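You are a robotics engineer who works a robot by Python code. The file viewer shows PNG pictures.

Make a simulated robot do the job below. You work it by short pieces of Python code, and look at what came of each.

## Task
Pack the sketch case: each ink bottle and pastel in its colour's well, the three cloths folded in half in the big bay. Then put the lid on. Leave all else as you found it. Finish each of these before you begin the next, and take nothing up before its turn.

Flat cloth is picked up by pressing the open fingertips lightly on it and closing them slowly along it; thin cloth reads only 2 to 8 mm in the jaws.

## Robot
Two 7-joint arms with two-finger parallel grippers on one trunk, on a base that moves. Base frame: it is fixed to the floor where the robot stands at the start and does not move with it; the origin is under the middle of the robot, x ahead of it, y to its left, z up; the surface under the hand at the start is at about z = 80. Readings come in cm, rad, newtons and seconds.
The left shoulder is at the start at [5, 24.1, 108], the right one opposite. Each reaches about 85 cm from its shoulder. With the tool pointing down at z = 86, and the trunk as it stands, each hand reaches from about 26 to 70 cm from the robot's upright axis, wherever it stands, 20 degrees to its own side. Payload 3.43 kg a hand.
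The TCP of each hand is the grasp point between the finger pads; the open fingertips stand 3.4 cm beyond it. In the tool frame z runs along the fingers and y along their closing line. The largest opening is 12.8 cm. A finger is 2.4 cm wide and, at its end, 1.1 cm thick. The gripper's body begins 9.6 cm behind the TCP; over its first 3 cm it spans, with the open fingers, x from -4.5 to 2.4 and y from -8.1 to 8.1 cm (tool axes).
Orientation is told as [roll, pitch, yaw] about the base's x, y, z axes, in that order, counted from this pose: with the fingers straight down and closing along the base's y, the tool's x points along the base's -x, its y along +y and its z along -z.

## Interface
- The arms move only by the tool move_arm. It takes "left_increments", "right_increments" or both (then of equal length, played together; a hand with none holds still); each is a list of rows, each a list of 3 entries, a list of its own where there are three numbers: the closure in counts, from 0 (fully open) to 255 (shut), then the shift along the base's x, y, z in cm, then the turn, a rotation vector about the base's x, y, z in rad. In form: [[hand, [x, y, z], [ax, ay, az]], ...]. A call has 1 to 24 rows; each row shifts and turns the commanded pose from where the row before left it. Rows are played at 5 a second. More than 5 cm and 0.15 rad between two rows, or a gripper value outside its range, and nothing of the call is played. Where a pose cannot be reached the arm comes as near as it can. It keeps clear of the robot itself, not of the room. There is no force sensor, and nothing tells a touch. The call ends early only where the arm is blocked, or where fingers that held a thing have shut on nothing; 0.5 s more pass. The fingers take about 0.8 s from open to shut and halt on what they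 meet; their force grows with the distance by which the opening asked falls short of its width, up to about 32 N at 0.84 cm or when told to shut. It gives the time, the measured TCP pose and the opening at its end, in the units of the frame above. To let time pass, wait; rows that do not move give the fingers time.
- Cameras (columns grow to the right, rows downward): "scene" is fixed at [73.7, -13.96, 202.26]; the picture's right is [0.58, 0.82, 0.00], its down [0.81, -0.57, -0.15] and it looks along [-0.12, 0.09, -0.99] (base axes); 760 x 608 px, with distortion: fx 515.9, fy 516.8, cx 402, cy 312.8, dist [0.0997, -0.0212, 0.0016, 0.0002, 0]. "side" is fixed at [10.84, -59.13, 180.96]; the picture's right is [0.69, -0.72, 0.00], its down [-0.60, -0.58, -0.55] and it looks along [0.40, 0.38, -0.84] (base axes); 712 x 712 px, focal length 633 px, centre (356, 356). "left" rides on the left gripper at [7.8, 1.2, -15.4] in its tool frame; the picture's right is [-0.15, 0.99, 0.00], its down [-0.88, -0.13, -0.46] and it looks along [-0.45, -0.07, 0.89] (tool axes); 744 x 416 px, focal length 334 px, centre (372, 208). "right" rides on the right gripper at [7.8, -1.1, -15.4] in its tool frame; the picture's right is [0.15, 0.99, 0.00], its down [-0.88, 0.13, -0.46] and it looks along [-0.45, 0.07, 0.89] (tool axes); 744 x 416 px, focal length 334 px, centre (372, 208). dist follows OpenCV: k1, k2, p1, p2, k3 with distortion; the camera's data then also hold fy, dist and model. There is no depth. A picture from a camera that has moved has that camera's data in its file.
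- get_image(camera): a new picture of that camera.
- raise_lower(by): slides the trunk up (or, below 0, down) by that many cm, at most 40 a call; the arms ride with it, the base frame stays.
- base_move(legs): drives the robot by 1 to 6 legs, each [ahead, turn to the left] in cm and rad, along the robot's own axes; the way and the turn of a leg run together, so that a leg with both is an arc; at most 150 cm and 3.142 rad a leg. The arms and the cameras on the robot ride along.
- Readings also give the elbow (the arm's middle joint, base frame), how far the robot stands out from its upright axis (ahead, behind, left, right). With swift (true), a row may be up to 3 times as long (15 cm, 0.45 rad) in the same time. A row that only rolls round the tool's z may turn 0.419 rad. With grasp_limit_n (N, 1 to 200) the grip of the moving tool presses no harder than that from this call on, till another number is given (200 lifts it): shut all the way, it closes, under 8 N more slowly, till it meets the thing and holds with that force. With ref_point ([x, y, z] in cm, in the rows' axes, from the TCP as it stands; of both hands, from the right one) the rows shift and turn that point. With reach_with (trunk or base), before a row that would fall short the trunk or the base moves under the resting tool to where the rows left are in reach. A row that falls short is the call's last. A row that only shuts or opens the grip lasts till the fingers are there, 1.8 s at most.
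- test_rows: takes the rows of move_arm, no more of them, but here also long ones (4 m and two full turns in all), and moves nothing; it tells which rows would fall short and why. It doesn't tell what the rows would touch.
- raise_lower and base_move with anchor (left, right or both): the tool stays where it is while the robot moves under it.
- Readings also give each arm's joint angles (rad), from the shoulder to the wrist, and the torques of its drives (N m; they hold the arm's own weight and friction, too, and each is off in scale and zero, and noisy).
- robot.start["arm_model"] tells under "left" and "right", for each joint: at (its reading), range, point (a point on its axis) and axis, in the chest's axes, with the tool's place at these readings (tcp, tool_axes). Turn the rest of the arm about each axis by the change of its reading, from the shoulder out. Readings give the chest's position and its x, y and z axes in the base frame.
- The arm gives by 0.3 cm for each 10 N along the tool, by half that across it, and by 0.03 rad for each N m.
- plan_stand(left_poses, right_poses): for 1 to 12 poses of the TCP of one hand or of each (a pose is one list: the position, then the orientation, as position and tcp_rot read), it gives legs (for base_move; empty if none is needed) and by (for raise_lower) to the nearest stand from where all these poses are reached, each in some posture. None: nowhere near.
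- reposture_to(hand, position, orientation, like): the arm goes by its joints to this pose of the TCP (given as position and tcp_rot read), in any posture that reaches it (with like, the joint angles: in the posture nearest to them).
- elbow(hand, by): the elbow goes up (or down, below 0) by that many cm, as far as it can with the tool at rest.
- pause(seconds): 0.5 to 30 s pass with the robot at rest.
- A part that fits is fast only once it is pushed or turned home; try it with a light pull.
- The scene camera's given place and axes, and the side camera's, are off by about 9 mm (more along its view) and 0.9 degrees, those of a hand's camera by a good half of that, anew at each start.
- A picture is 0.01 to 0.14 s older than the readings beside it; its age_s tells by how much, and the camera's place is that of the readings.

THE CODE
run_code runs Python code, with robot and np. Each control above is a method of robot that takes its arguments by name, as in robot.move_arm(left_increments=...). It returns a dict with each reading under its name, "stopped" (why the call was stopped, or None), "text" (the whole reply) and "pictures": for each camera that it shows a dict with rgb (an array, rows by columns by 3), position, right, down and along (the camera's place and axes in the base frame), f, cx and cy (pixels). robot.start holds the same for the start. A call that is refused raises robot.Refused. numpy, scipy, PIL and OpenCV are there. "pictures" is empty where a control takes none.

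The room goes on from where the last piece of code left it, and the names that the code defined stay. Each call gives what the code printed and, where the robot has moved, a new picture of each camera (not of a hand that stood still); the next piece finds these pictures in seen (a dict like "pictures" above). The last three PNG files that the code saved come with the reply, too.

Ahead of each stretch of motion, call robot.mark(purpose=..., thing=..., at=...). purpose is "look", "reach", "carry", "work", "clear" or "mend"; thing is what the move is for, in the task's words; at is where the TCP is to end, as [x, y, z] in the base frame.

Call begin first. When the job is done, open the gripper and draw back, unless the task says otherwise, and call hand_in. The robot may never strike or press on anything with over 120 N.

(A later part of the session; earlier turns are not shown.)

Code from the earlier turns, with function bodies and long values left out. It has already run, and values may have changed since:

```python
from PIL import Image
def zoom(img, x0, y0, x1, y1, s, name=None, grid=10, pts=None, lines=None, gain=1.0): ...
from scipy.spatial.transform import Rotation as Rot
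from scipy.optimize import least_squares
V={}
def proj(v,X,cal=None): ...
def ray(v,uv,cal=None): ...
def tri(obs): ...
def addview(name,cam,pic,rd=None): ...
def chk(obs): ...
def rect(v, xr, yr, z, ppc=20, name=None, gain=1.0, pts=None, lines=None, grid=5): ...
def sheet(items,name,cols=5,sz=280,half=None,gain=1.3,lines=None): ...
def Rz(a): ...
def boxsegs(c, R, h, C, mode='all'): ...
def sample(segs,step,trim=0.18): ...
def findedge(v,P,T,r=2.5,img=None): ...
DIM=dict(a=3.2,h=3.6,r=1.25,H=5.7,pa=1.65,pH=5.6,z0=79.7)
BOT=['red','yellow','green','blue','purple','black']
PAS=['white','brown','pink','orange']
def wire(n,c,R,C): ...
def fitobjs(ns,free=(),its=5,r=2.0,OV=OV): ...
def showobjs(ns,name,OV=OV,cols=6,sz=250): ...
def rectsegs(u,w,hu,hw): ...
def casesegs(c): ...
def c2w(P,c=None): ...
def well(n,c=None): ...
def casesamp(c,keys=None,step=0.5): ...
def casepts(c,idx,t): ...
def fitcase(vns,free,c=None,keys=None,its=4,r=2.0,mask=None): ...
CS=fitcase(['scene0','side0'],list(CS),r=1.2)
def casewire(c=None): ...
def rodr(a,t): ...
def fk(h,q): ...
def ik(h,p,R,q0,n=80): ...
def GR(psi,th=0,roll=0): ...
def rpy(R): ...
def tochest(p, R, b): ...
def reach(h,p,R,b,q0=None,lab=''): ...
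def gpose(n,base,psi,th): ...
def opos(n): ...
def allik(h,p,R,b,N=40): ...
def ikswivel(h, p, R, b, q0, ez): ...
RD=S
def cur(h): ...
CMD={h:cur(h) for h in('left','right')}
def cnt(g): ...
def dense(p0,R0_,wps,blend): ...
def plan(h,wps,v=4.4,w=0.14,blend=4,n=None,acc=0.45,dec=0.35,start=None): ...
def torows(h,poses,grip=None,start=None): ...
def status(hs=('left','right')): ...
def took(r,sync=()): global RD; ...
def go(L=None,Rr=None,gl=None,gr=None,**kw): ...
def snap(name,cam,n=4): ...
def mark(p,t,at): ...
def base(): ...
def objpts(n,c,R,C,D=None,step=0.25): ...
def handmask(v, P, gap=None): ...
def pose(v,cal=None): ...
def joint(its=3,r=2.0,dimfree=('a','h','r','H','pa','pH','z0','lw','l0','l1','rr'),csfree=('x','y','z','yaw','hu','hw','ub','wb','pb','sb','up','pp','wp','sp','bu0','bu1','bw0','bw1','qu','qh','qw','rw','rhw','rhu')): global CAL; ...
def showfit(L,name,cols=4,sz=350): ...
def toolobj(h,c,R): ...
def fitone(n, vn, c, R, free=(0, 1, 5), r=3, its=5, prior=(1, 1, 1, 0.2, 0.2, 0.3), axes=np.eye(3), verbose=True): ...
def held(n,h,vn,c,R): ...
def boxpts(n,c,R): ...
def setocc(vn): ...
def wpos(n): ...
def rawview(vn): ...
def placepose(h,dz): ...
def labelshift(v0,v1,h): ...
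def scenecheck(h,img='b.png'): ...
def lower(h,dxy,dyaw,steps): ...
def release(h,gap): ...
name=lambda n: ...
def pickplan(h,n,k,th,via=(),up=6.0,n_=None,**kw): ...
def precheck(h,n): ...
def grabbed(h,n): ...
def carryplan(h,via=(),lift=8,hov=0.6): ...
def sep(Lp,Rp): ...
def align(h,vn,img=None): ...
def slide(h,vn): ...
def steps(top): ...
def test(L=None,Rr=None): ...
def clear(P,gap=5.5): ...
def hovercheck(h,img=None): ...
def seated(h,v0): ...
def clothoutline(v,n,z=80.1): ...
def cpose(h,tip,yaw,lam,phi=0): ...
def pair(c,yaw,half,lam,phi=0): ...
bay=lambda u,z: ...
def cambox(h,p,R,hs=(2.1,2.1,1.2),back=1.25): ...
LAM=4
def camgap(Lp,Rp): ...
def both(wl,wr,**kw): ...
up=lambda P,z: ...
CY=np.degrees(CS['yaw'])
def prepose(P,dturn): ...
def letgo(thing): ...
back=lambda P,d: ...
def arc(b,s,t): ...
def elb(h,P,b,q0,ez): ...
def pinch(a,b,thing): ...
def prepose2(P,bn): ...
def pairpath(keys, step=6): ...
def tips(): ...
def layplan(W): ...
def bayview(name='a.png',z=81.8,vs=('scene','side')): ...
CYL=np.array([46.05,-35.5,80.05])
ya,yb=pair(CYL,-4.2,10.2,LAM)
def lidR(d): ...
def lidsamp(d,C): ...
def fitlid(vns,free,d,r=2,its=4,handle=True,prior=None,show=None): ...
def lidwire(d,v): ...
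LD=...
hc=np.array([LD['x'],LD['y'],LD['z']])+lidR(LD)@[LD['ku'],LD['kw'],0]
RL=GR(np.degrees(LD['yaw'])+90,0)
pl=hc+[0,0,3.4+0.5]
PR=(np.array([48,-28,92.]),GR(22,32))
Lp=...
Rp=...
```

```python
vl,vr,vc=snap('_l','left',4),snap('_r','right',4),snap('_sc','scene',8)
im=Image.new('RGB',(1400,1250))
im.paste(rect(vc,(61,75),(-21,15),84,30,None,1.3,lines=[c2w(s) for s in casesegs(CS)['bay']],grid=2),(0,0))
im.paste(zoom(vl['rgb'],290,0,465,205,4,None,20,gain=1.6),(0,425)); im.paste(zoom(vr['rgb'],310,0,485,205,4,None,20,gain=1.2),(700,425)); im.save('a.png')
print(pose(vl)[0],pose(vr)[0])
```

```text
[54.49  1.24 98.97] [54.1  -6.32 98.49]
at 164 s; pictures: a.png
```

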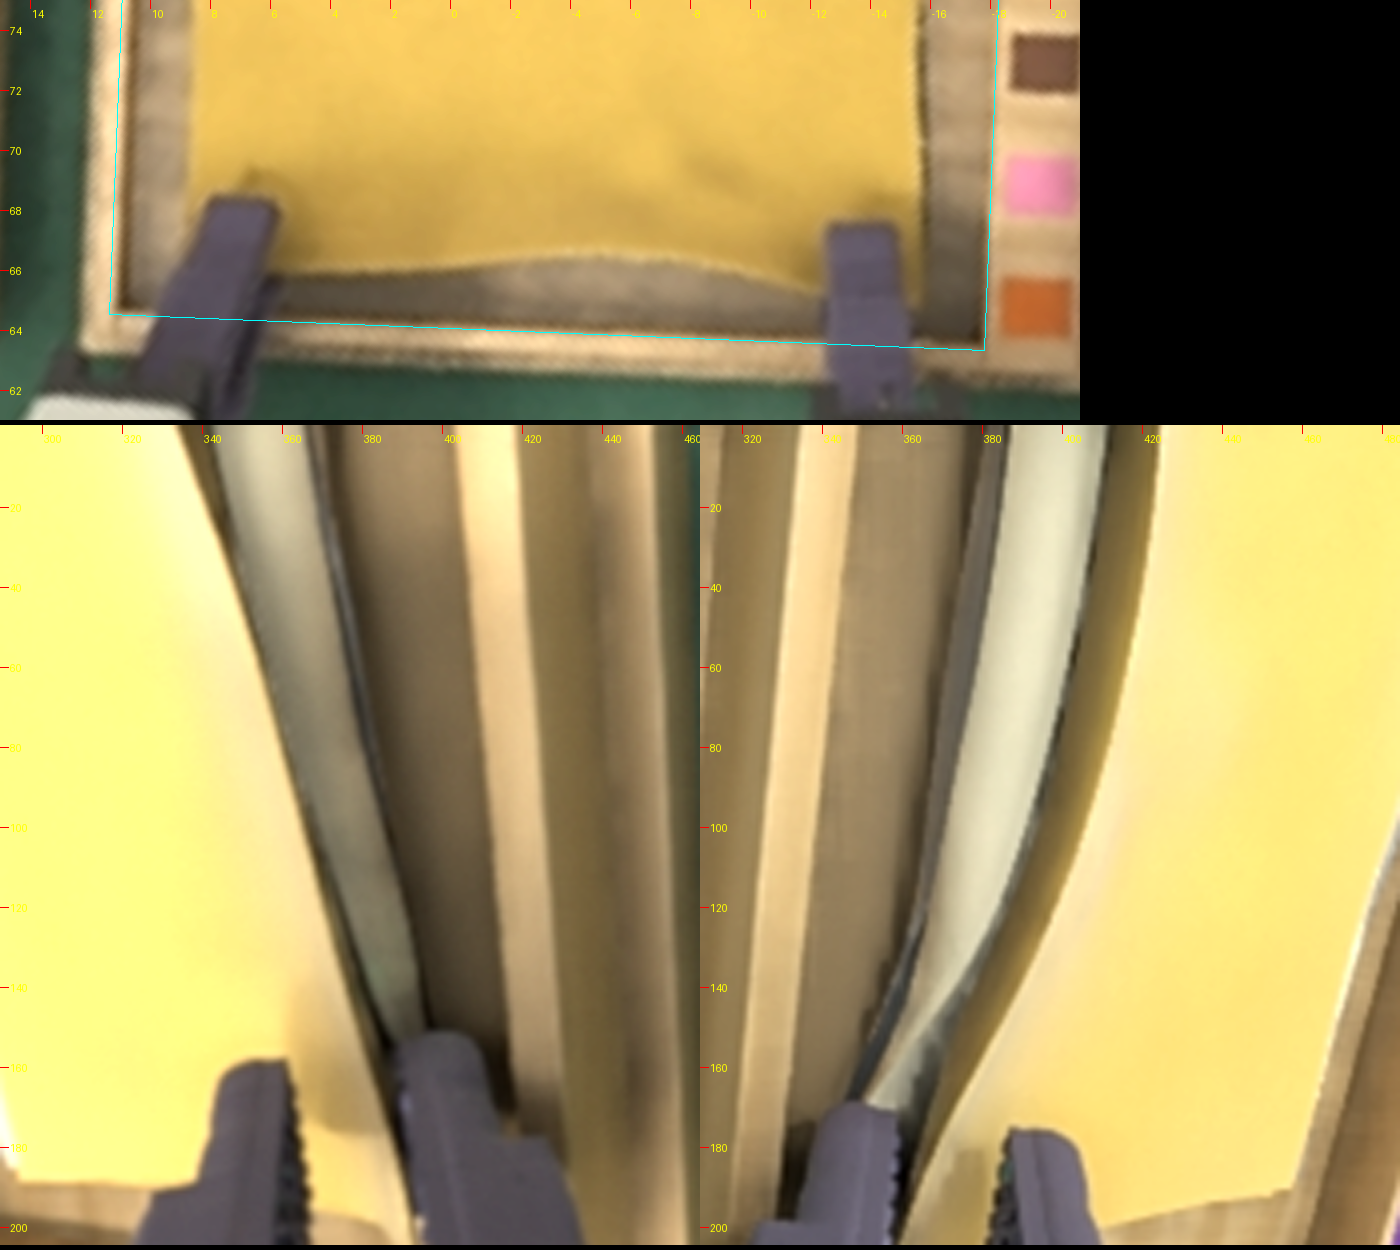

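```python
def onx(v,uv,x):
    C,d=ray(v,uv); return C+d[0]*(x-C[0])/d[0,0]
for uv,x in[((424,2),66.75),((419,50),66.7),((405,100),66.2),((385,145),65.4)]: print('right',onx(vr,uv,x))
for uv,x in[((334,2),66.5),((350,50),66.1),((367,100),66.0),((382,145),66.0)]: print('left',onx(vl,uv,x))
for uv,x in[((410,2),66.9),((386,2),66.7),((380,2),67.1)]: print('layers',onx(vr,uv,x))
```

```text
right [66.75 -3.51 85.06]
right [66.7  -5.57 85.29]
right [66.2  -7.94 85.36]
right [ 65.4  -10.26  85.21]
left [66.5  -2.22 85.11]
left [66.1  -0.05 85.07]
left [66.    2.42 84.56]
left [66.    5.   83.93]
layers [66.9  -3.43 83.9 ]
layers [66.7  -3.4  82.22]
layers [67.1  -3.28 81.16]
at 164 s; pictures: none, as the robot has not moved
```

```python
Lp=plan('left',[back(CMD['left'],3),up(back(CMD['left'],4),7.5),(pl+[0,0,7],RL),(pl+[0,0,2.5],RL)],blend=[1.5,4,2],acc=0.15,v=4.2,dec=0.3,n=len(Rp)-3)
camgap(Lp,Rp)
mark('reach','lid',pl); ok=go(L=Lp,Rr=Rp,gl=[cnt(1.5)]*6+[cnt(5.0)]); status()
bayview(z=82.6)
snap('lid1','left'); d=fitlid(['lid1'],['x','y','yaw'],LD,r=2.5)
```

```text
camera gap min 2.9
left [76.34 35.01 93.1 ] [-0.2 -0.1 87.8] gap 5.05 err [ 0.04  0.03 -0.06] [ 0.1 -0.2  0.2] q [ 2.01  1.11 -1.96  1.18 -1.4   1.65 -1.29] elb [47.3, 42.5, 113.9]
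right [ 48.   -27.87  92.01] [  0.1 -31.9  22.2] gap 1.56 err [0.   0.13 0.01] [0.1 0.1 0.3] q [ 2.14  1.15 -2.01  2.44 -1.7   1.   -2.46] elb [17.4, -55.8, 114.9]
t 168.3 base [14.79, -1.23, -0.276] chest [14.73, -1.26, 107.91] stopped None
{'x': 76.36, 'y': 35.12, 'yaw': -2.48} med 0.31 [120]
at 168 s; pictures: scene, right, left, side, a.png
```

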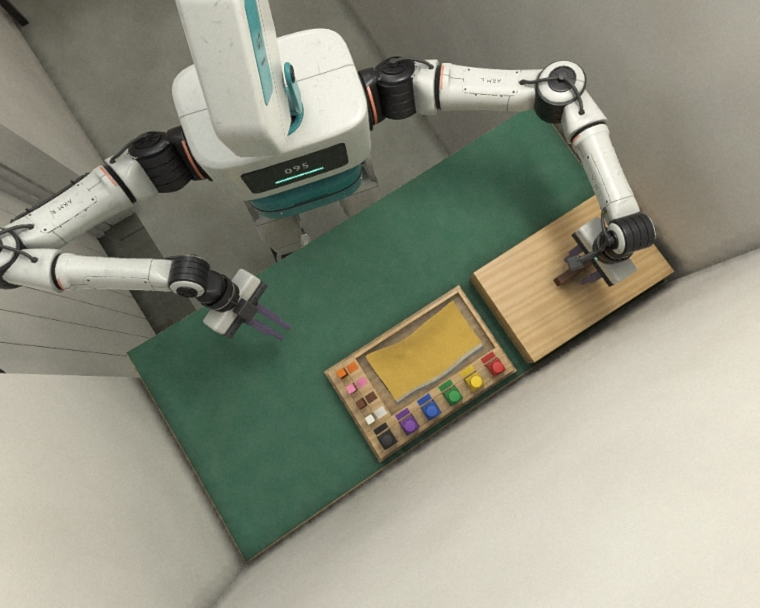

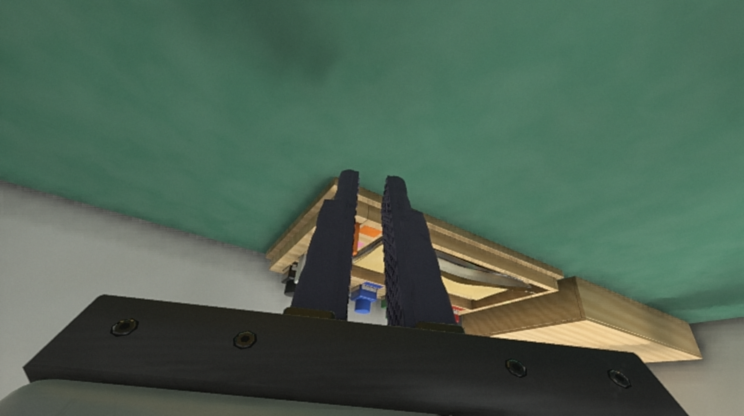

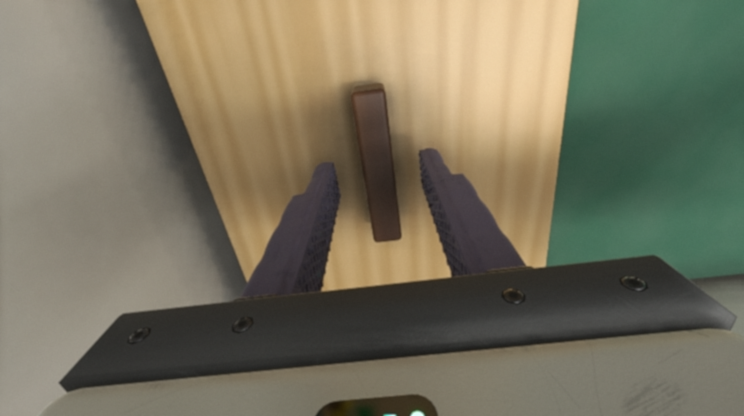

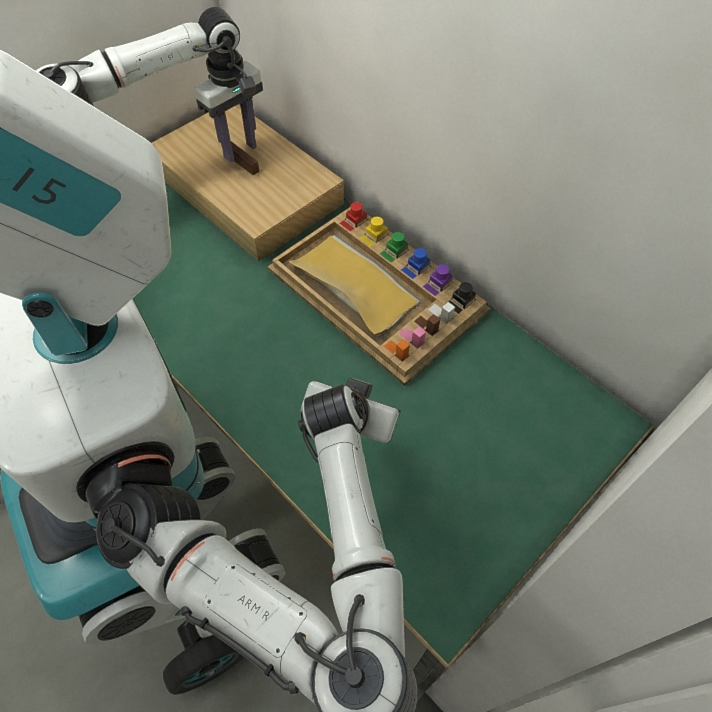

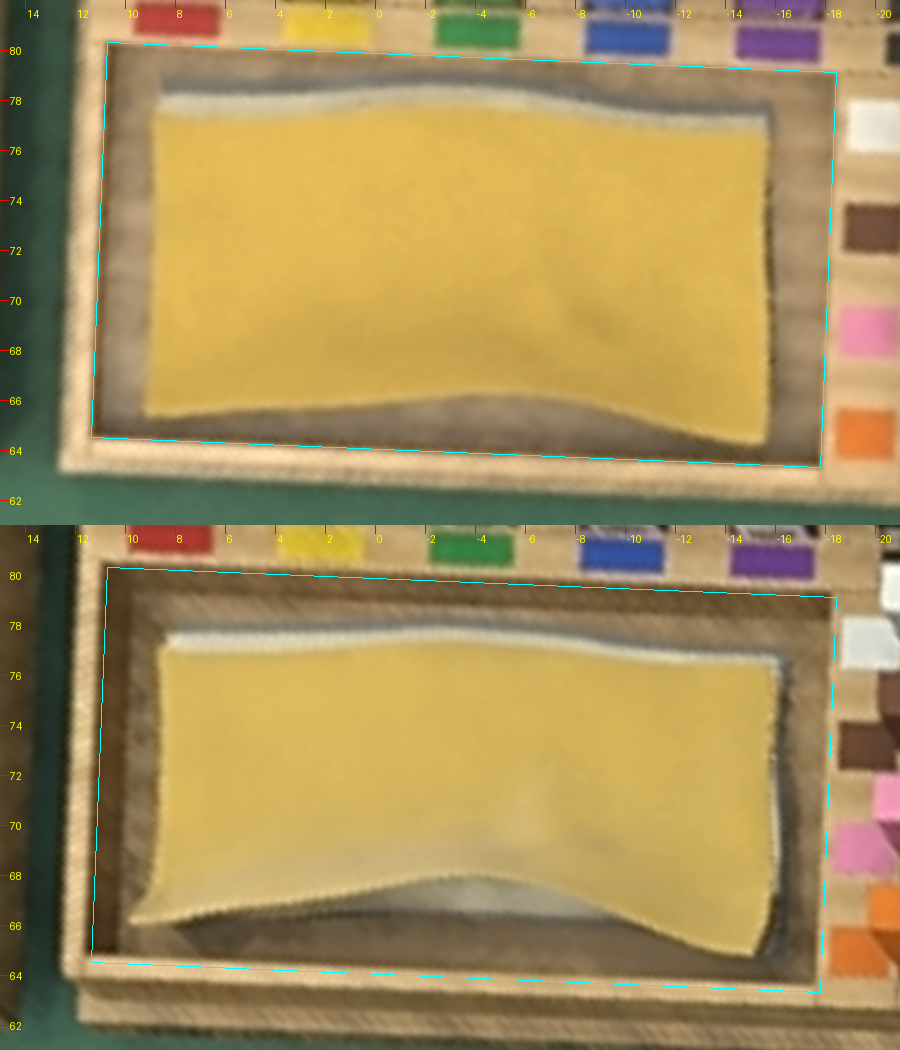

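```python
sdv=snap('sideP','side',10); scv=snap('sceneP','scene',10); rv=snap('rightP','right',5)
for n in BOT+PAS:
    H=DIM['H'] if n in BOT else DIM['pH']; top=wpos(n)+[0,0,H]
    if n in BOT: an=np.linspace(0,2*np.pi,24,endpoint=False); U=np.c_[1.25*np.cos(an),1.25*np.sin(an),0*an];T=np.c_[-np.sin(an),np.cos(an),0*an]
    else: U,T=sample(rectsegs(0,0,.87,.87),.25)
    x=np.zeros(3)
    for it in range(4):
        M=[(v,)+findedge(v,top+x+U,T,1.5)[:3] for v in(sdv,scv)]
        x=least_squares(lambda y:np.concatenate([((proj(v,top+y+U)-e)*nn).sum(1)[ok] for v,e,nn,ok in M]),x,loss='cauchy',f_scale=.4).x
    print(n,(top+x)[2].round(2),x[:2],end='; ')
print()
CP=fitcase(['sideP','sceneP'],['x','y','z','yaw'],keys=['rim','bay']+['p'+n for n in BOT+PAS],r=1.2)
# ledge height: outer near and right edges of the base, seen from the side camera
for z in(80.5,80.7,80.9):
    P,T=sample([((-12.38,-18,0),(-12.38,18,0)),((-11,-19.38,0),(11,-19.38,0))],1.0); P=c2w(P+[0,0,z-CS['z']]); T=T@Rz(CS['yaw']).T
    e,nn,ok,g=findedge(sdv,P,T,1.5); r_=((proj(sdv,P)-e)*nn).sum(1); print(z,np.median(r_[:36]).round(2),np.median(r_[36:]).round(2),end=' | ')
zoom(sdv['rgb'],355,270,500,395,7,'a.png',0,gain=1.2,lines=[proj(sdv,c2w(np.array(s)+[0,0,80.75-CS['z']])) for s in rectsegs(0,0,12.38,19.38)])
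pl=np.array([76.33,35.03,pl[2]])
mark('reach','lid',pl); go(L=plan('left',[(pl,RL)],v=1.5)); go(L=[CMD['left']],gl=255,grasp_limit_n=200); status(['left']); print(RD['left_joint torques'])
snap('lid2','left'); L2=fitlid(['lid2'],['x','y','yaw'],LD,r=2.5); L3=fitlid([snap('_a','scene',8) and '_a',snap('_b','side',8) and '_b'],['x','y','yaw'],LD,r=1.2,handle=False)
```

```text
red 86.72 [0.03 0.09]; yellow 86.79 [0.07 0.03]; green 86.71 [0.08 0.09]; blue 86.81 [ 0.01 -0.03]; purple 86.83 [0.04 0.03]; black 86.55 [0.1 0.1]; white 86.59 [-0.11 -0.04]; brown 86.67 [-0.1  -0.07]; pink 86.58 [ 0.02 -0.07]; orange 86.62 [-0.07 -0.01]; 
{'x': 74.59, 'y': -6.85, 'z': 83.04, 'yaw': -2.37} med 0.11 n 676
80.5 -0.96 0.9 | 80.7 -0.51 0.53 | 80.9 -0.06 0.19 | left [76.32 35.05 90.63] [-0.2 -0.1 87.5] gap 1.98 err [-0.01  0.02 -0.03] [ 0.1 -0.2 -0.1] q [ 1.96  1.12 -1.96  1.2  -1.41  1.6  -1.29] elb [47.2, 42.8, 113.0]
t 170.4 base [14.79, -1.23, -0.276] chest [14.72, -1.26, 107.91] stopped None
[11.84, -1.86, 6.16, -0.92, 0.14, 0.0, 0.01]
{'x': 76.34, 'y': 35.11, 'yaw': -2.45} med 0.18 [102]
{'x': 76.32, 'y': 35.06, 'yaw': -2.36} med 0.08 [213, 269]
at 170 s; pictures: scene, left, side, a.png
```

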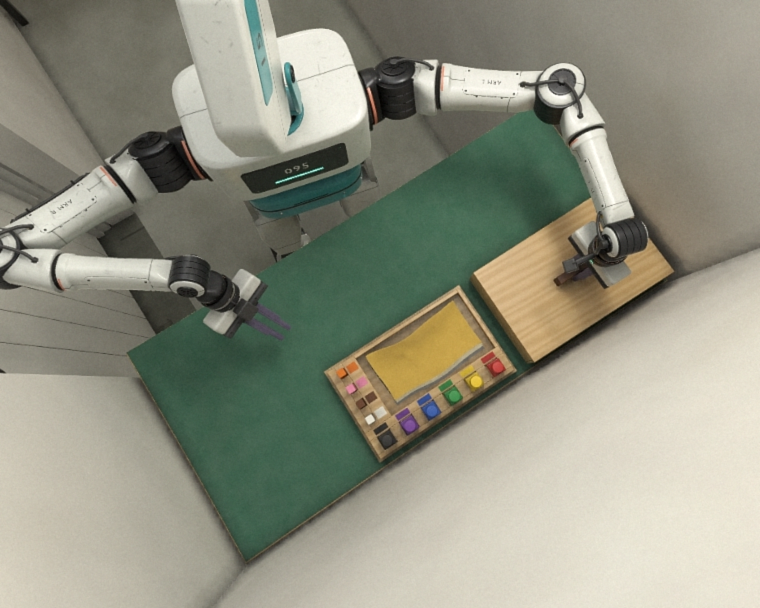

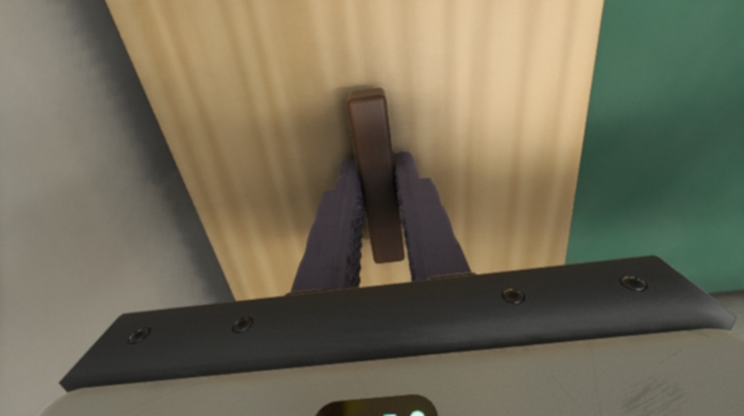

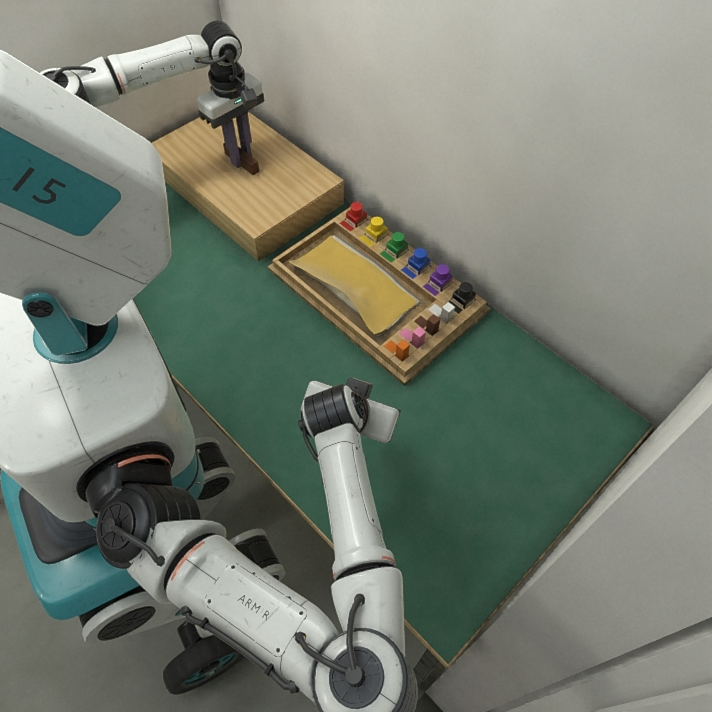

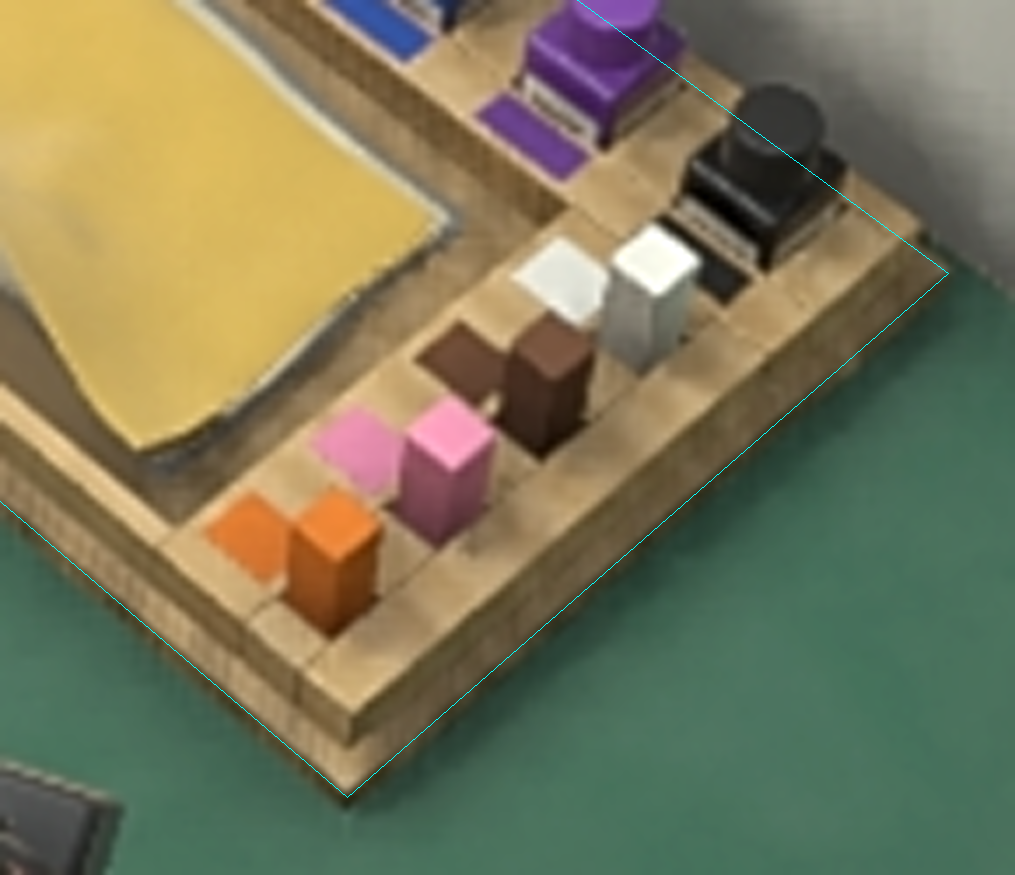

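```python
pL,RLc=CMD['left']; off=pL-np.array([L3['x'],L3['y'],LD['z']]); print(off)
tgt=lambda zb:np.array([CP['x'],CP['y'],zb+LD['H']])+off
Lp=plan('left',[(pL+[-0.5,-0.4,9.0],RLc),(tgt(89.0)+[-0.5,0,0],RLc),(tgt(87.6),RLc)],blend=[1.2,1.0],v=3.2,acc=0.2,dec=0.2)
print([p[0].round(1).tolist() for p in Lp])
def lidcheck(img='a.png',right=True):
    p,R=cur('left'); d=dict(LD); d.update(x=p[0]-off[0],y=p[1]-off[1],z=p[2]-off[2],yaw=L3['yaw'])
    snap('_a','scene',10);snap('_b','side',10);snap('_c','right',4);snap('_d','left',4)
    print('kin',np.array([d['x'],d['y'],d['z']]))
    d1=fitlid(['_a','_b'],['x','y','z','yaw','rx','ry'],d,r=2,handle=False); d1=fitlid(['_a','_b'],['x','y','z','yaw','rx','ry'],d1,r=1.2,handle=False)
    d2=fitlid(['_d'],['x','y','yaw','rx'],d,r=2.5)
    R1=lidR(d1); cs=np.array([[su*d['hu'],sw*d['hw'],-d['H']] for su in(-1,1) for sw in(-1,1)]); B=cs@R1.T+[d1['x'],d1['y'],d1['z']]; Tg=c2w(cs*[1,1,0],CP)
    print('bottom corners: to go xy',(Tg-B)[:,:2].round(2).tolist(),'z',B[:,2])
    if img:
        im=Image.new('RGB',(1500,800)); im.paste(zoom(V['_b']['rgb'],255,140,505,400,3,None,0,lines=lidwire(d1,V['_b'])),(0,0)); im.paste(zoom(V['_c']['rgb'],240,140,615,360,2,None,0,gain=1.2,lines=lidwire(d1,V['_c'])),(750,0)); im.save(img)
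    return d1,B,Tg
if test(L=Lp):
    mark('carry','lid',tgt(80.95)); go(L=Lp); status(['left']); print(RD['left_joint torques']); d1,B,Tg=lidcheck()
```

```text
[ 0.01 -0.03  3.9 ]
[[76.3, 35.0, 91.0], [76.3, 35.0, 92.1], [76.2, 34.9, 93.7], [76.0, 34.8, 96.0], [75.9, 34.6, 98.9], [75.7, 31.8, 99.7], [75.6, 28.6, 99.7], [75.4, 25.4, 99.7], [75.3, 22.3, 99.7], [75.2, 19.1, 99.7], [75.1, 15.9, 99.7], [74.9, 12.7, 99.7], [74.8, 9.5, 99.7], [74.7, 6.4, 99.7], [74.5, 3.2, 99.7], [74.4, 0.0, 99.7], [74.3, -2.9, 99.7], [74.2, -5.1, 99.7], [74.2, -6.7, 99.5], [74.5, -6.9, 98.6], [74.6, -6.9, 98.3]]
test 21 rows: every row is in reach
left [74.62 -6.86 98.26] [-0.1 -0.1 87.6] gap 1.98 err [ 0.02  0.02 -0.04] [ 0.1 -0.1  0. ] q [ 1.93  0.16 -1.84  0.83 -1.18  1.66 -0.69] elb [55.0, 15.7, 118.3]
t 175.7 base [14.79, -1.23, -0.276] chest [14.76, -1.26, 107.92] stopped None
[20.42, 3.73, 5.49, -2.65, 0.13, -0.06, -0.07]
kin [74.61 -6.83 94.36]
{'x': 74.7, 'y': -6.81, 'z': 94.4, 'yaw': -2.32, 'rx': 0.05, 'ry': -0.01} med 0.08 [178, 295]
{'x': 74.7, 'y': -6.81, 'z': 94.4, 'yaw': -2.32, 'rx': 0.04, 'ry': -0.01} med 0.08 [172, 292]
{'x': 74.63, 'y': -6.79, 'yaw': -2.25, 'rx': -0.14} med 0.52 [99]
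bottom corners: to go xy [[-0.13, -0.03], [-0.09, -0.03], [-0.13, -0.05], [-0.09, -0.05]] z [87.59 87.62 87.59 87.62]
at 176 s; pictures: scene, left, side, a.png
```

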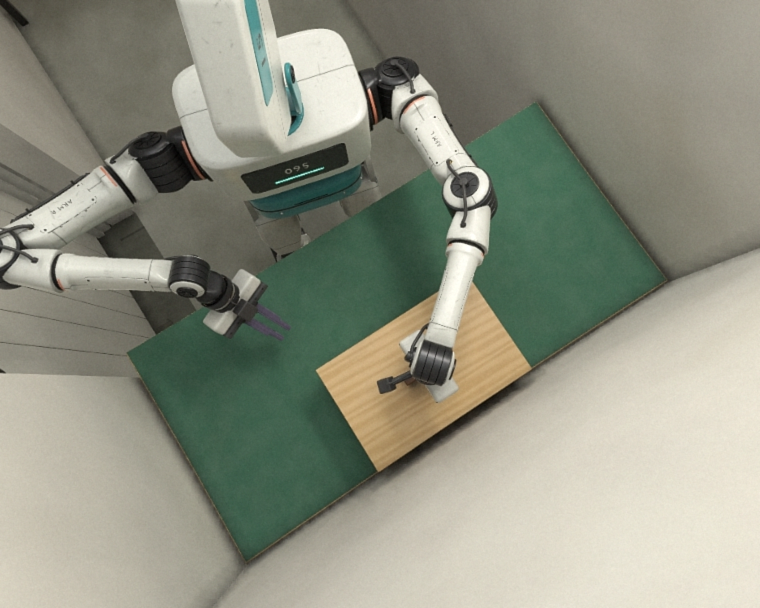

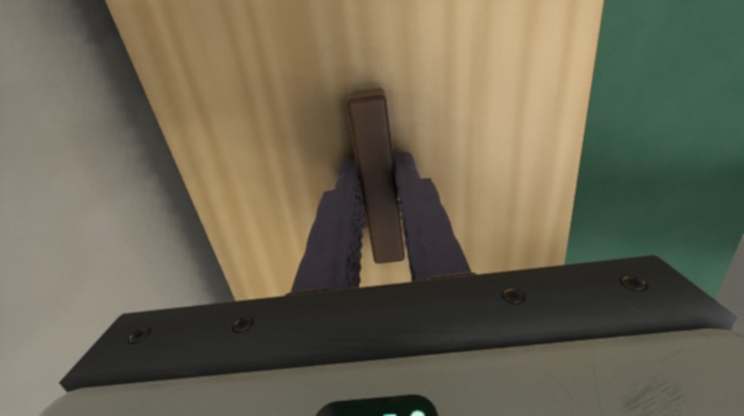

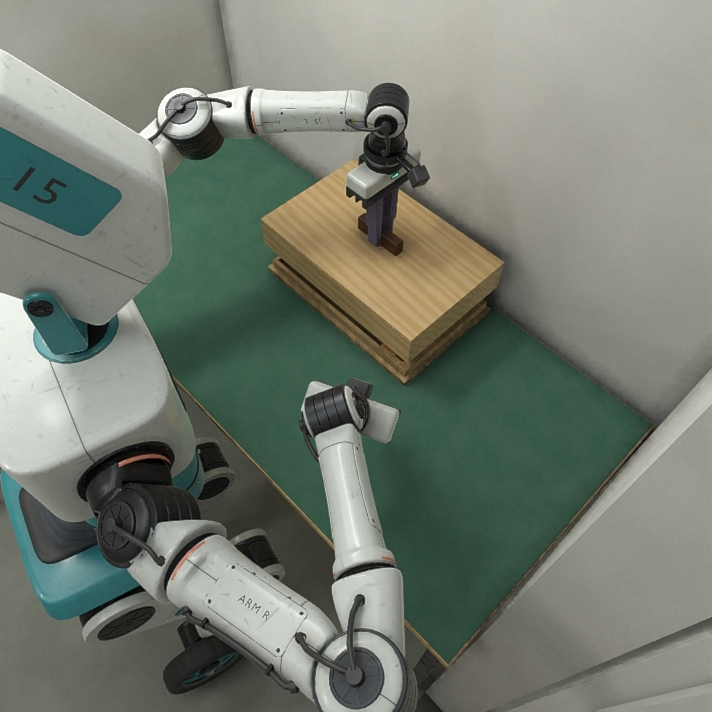

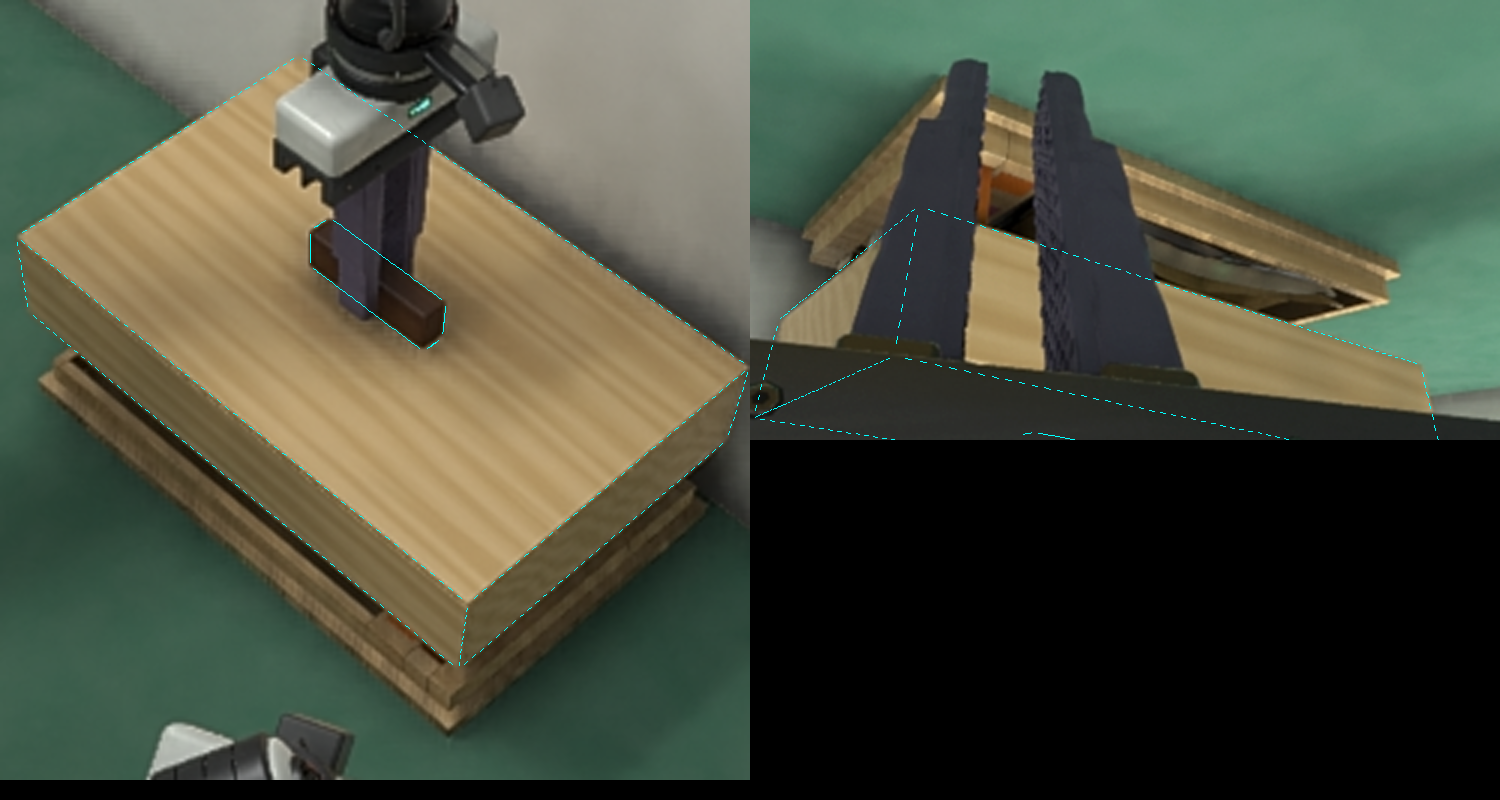

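```python
mark('carry','lid',tgt(80.95))
go(L=lower('left',[-0.09,-0.03],0,[0.4,1.3,2.4,3.4,4.0,4.4,4.75,5.1])); status(['left']); print(RD['left_joint torques']); d1,B,Tg=lidcheck(None)
```

```text
left [74.53 -6.91 93.1 ] [-0.1 -0.1 87.6] gap 1.98 err [ 0.02 -0.   -0.1 ] [ 0.1 -0.1  0. ] q [ 1.86  0.2  -1.85  0.93 -1.21  1.57 -0.65] elb [55.8, 16.7, 116.2]
t 177.6 base [14.79, -1.23, -0.276] chest [14.77, -1.27, 107.92] stopped None
[21.01, 3.6, 6.48, -2.26, 0.16, 0.04, -0.06]
kin [74.52 -6.88 89.2 ]
{'x': 74.61, 'y': -6.87, 'z': 89.25, 'yaw': -2.29, 'rx': 0.04, 'ry': -0.05} med 0.08 [177, 296]
{'x': 74.61, 'y': -6.87, 'z': 89.25, 'yaw': -2.29, 'rx': 0.04, 'ry': -0.05} med 0.07 [172, 291]
{'x': 74.54, 'y': -6.84, 'yaw': -2.26, 'rx': -0.12} med 0.53 [100]
bottom corners: to go xy [[-0.06, 0.04], [0.0, 0.04], [-0.06, 0.0], [0.0, 0.0]] z [82.42 82.45 82.45 82.48]
at 178 s; pictures: scene, left, side
```

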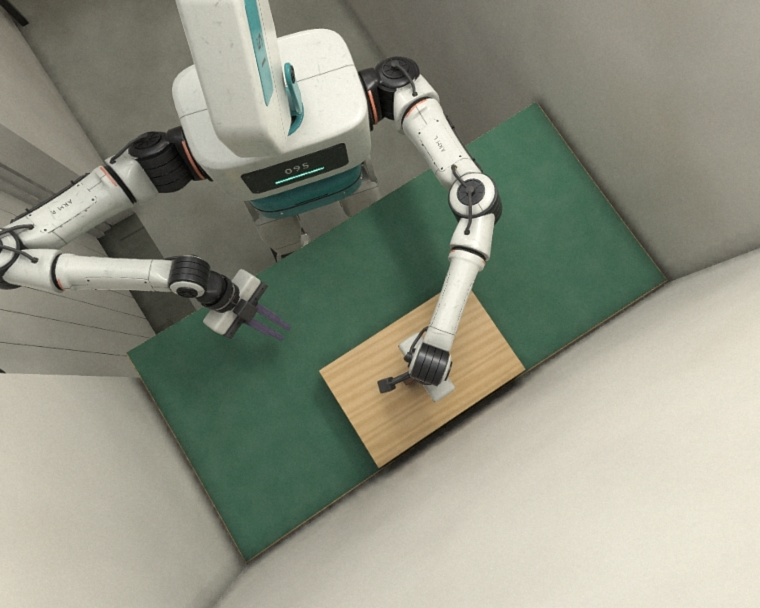

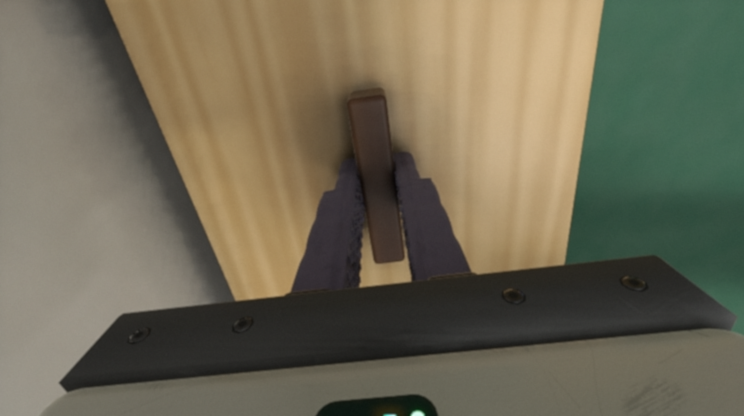

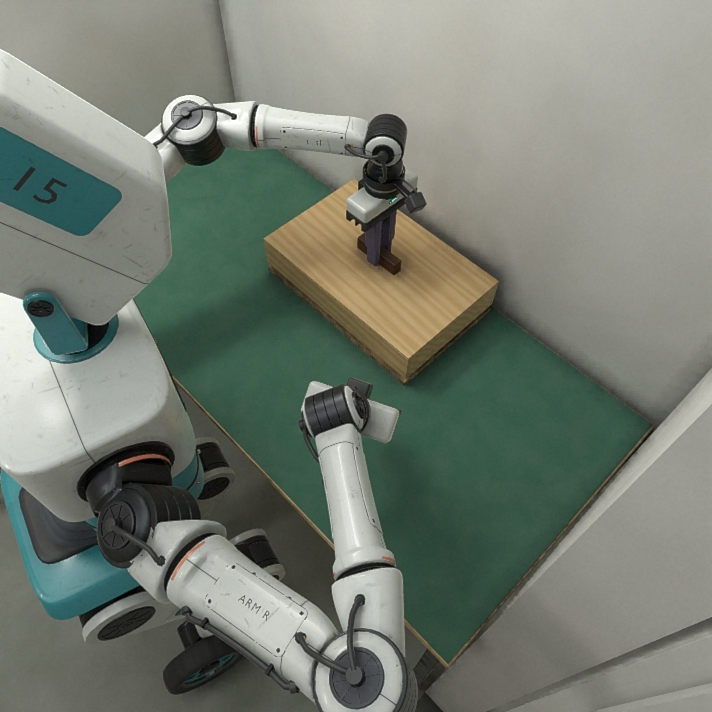

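```python
mark('work','lid',tgt(80.95))
go(L=lower('left',[-0.02,0.02],0,[0.4,0.85,1.25,1.55,1.8,1.95])); status(['left']); print(RD['left_joint torques']); d1,B,Tg=lidcheck(None)
im=Image.new('RGB',(1500,760)); im.paste(zoom(V['_b']['rgb'],255,215,505,395,3,None,0,gain=1.2),(0,0)); im.paste(zoom(V['_c']['rgb'],400,190,590,330,4,None,0,gain=1.3),(750,0)); im.save('a.png')
```

```text
left [74.45 -6.9  91.8 ] [ 0.  -0.1 87.6] gap 1.98 err [-0.04 -0.01  0.55] [ 0.1 -0.   0. ] q [ 1.84  0.21 -1.86  0.95 -1.22  1.54 -0.64] elb [56.0, 16.8, 115.5]
t 179.0 base [14.79, -1.23, -0.276] chest [14.68, -1.25, 107.94] stopped None
[13.45, 2.04, 3.83, -1.69, 0.13, -0.16, -0.13]
kin [74.44 -6.87 87.9 ]
{'x': 74.54, 'y': -6.85, 'z': 87.95, 'yaw': -2.31, 'rx': 0.01, 'ry': 0.01} med 0.09 [176, 284]
{'x': 74.54, 'y': -6.85, 'z': 87.96, 'yaw': -2.32, 'rx': 0.02, 'ry': -0.0} med 0.09 [175, 246]
{'x': 74.44, 'y': -6.83, 'yaw': -2.28, 'rx': -0.09} med 0.32 [97]
bottom corners: to go xy [[0.03, 0.02], [0.07, 0.01], [0.03, -0.01], [0.07, -0.01]] z [81.15 81.17 81.15 81.17]
at 179 s; pictures: scene, left, side, a.png
```

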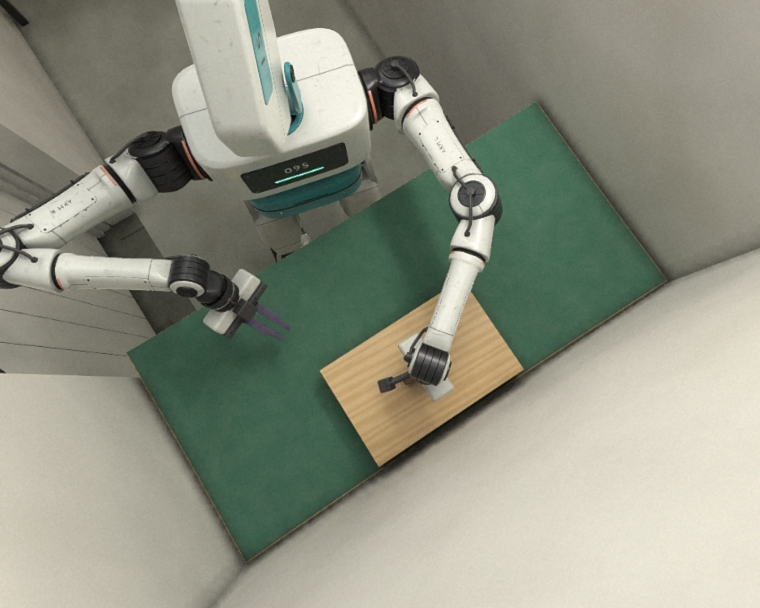

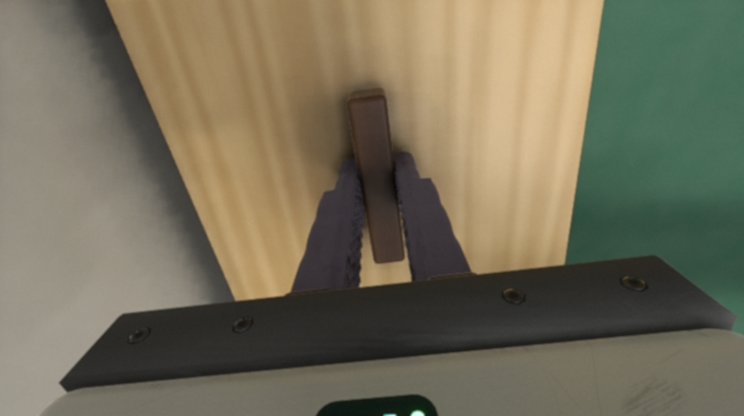

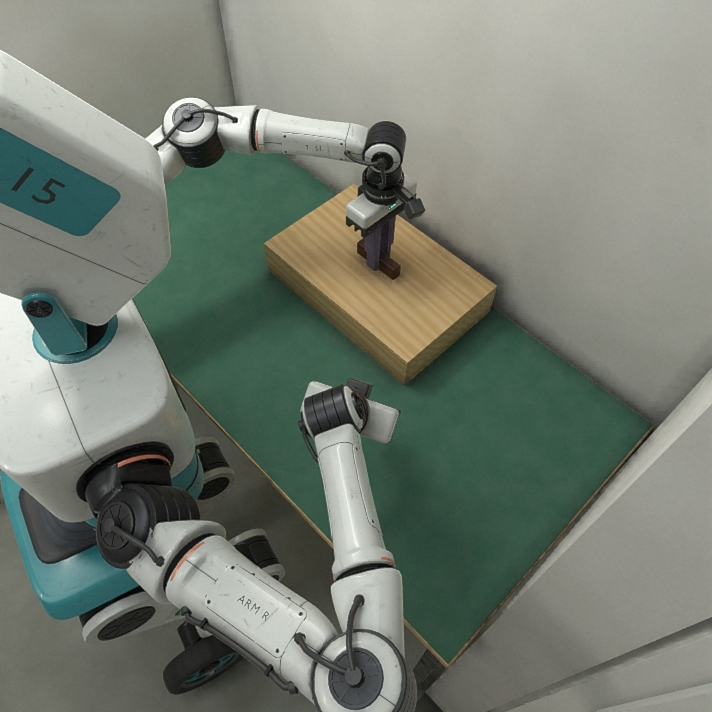

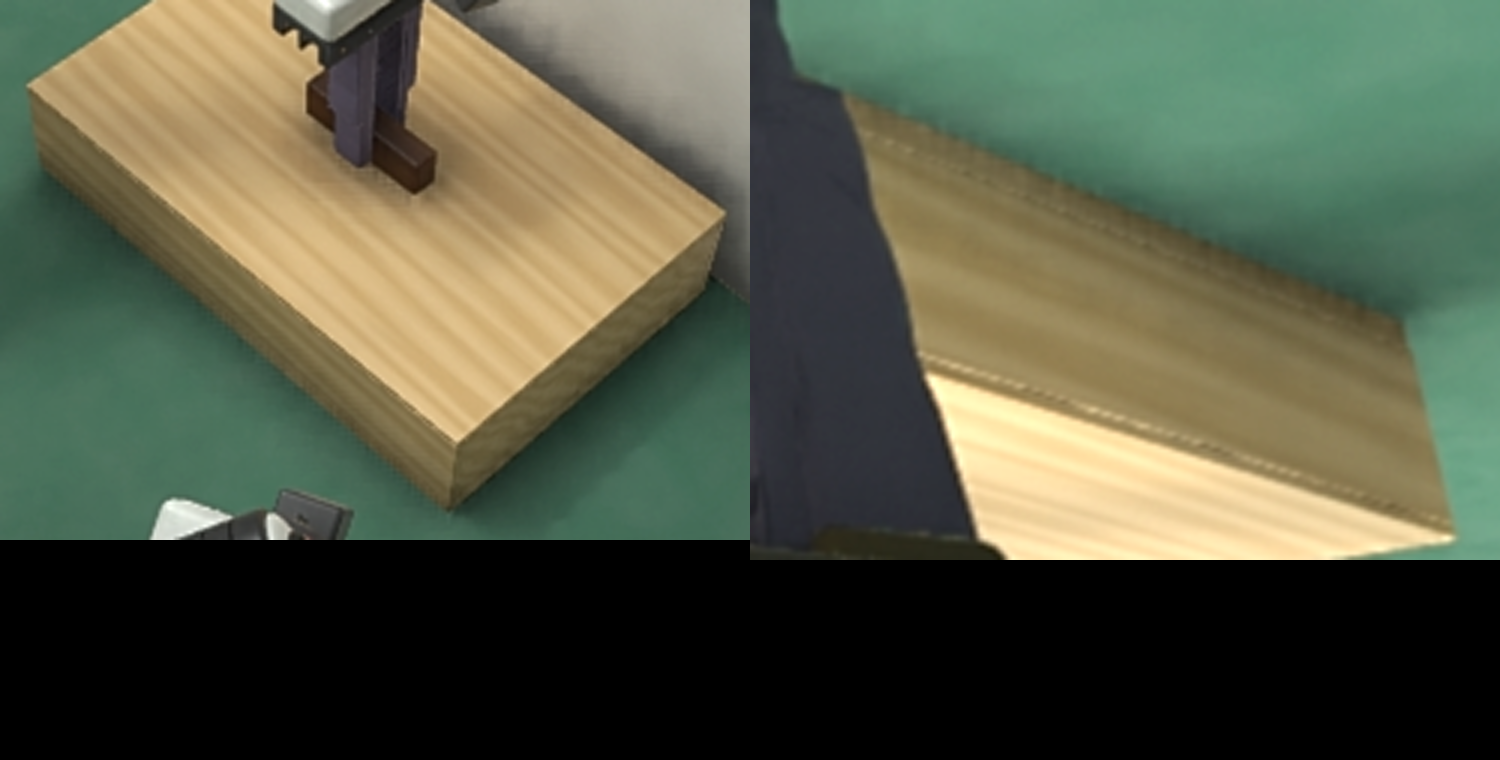

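```python
p0,R_=CMD['left']; p1=p0+[0,0,0.5]; end=np.array([60,6,101.])
mark('clear','lid',end)
go(L=[(p1,R_),(p1,R_)],gl=[255,cnt(5.0)])
Lp=plan('left',[(p1+[0,0,7],R_),(end,R_)],blend=3,acc=0.25); clear(Lp,12.8)
if test(L=Lp):
    go(L=Lp,Rr=[CMD['right']],gl=[cnt(5.0)]*3+[0],gr=0); status()
snap('_a','scene',10);snap('_b','side',10)
d=dict(d1); d=fitlid(['_a','_b'],['x','y','z','yaw','rx','ry'],d,r=1.2,handle=False)
```

```text
clear: back 5.5 right 45.3 left 45.1 lowest 88.9
test 10 rows: every row is in reach
left [ 59.93   6.   100.95] [-0.2 -0.1 87.6] gap 12.77 err [-0.07  0.   -0.05] [ 0.1 -0.2  0. ] q [ 2.19  0.76 -1.81  1.83 -1.1   1.65 -0.3 ] elb [50.5, 34.4, 121.3]
right [ 48.01 -27.95  91.99] [  0.2 -31.9  22. ] gap 12.81 err [ 0.01  0.05 -0.01] [0.1 0.1 0.1] q [ 2.14  1.15 -2.01  2.44 -1.7   1.   -2.46] elb [17.4, -55.8, 114.9]
t 182.4 base [14.79, -1.23, -0.276] chest [14.73, -1.27, 107.99] stopped None
{'x': 74.54, 'y': -6.85, 'z': 87.95, 'yaw': -2.31, 'rx': 0.01, 'ry': 0.03} med 0.08 [175, 249]
at 182 s; pictures: scene, right, left, side
```

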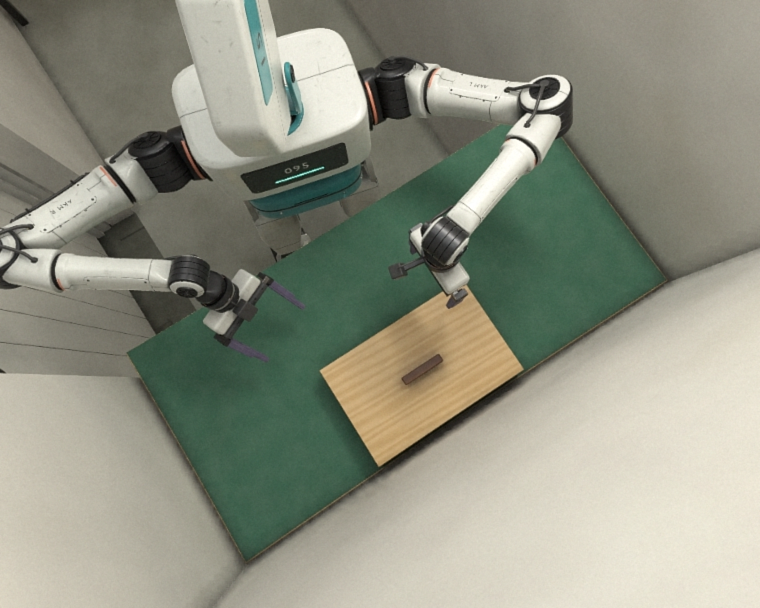

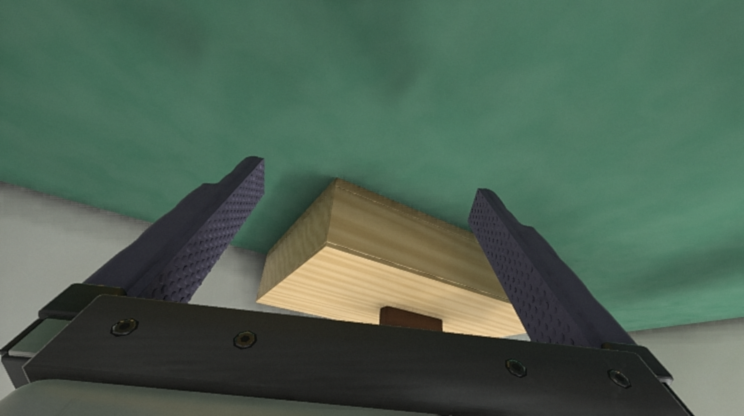

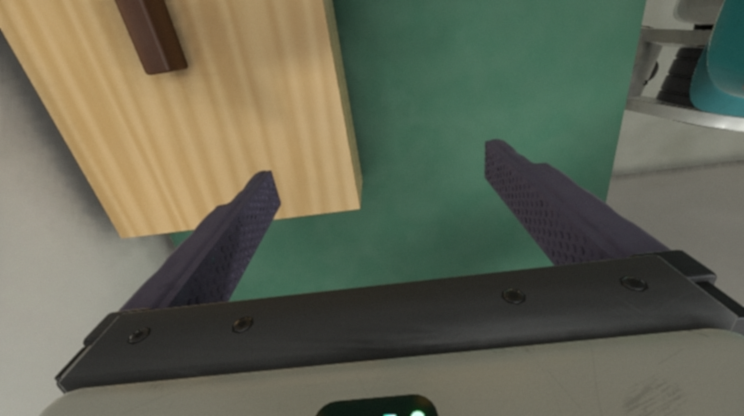

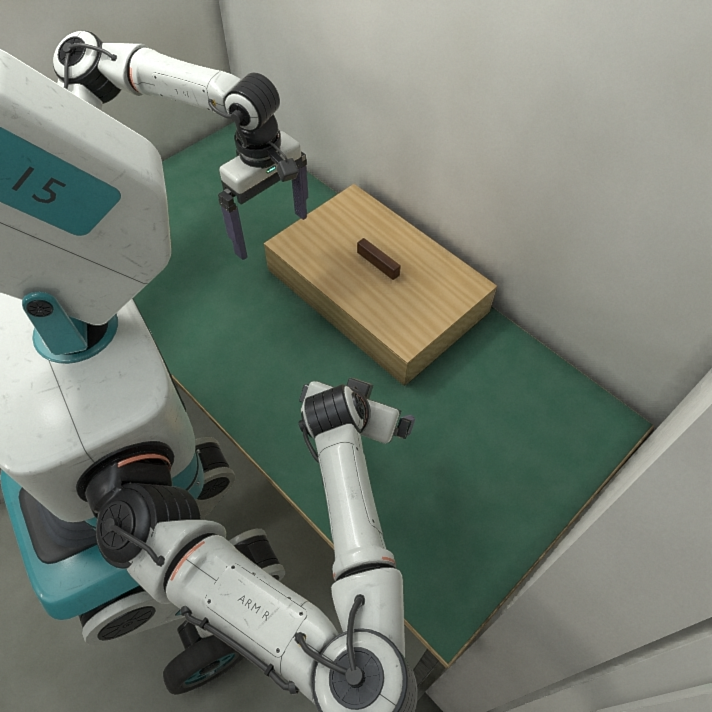

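Request:
hand_in()

```text
Handed in.
```

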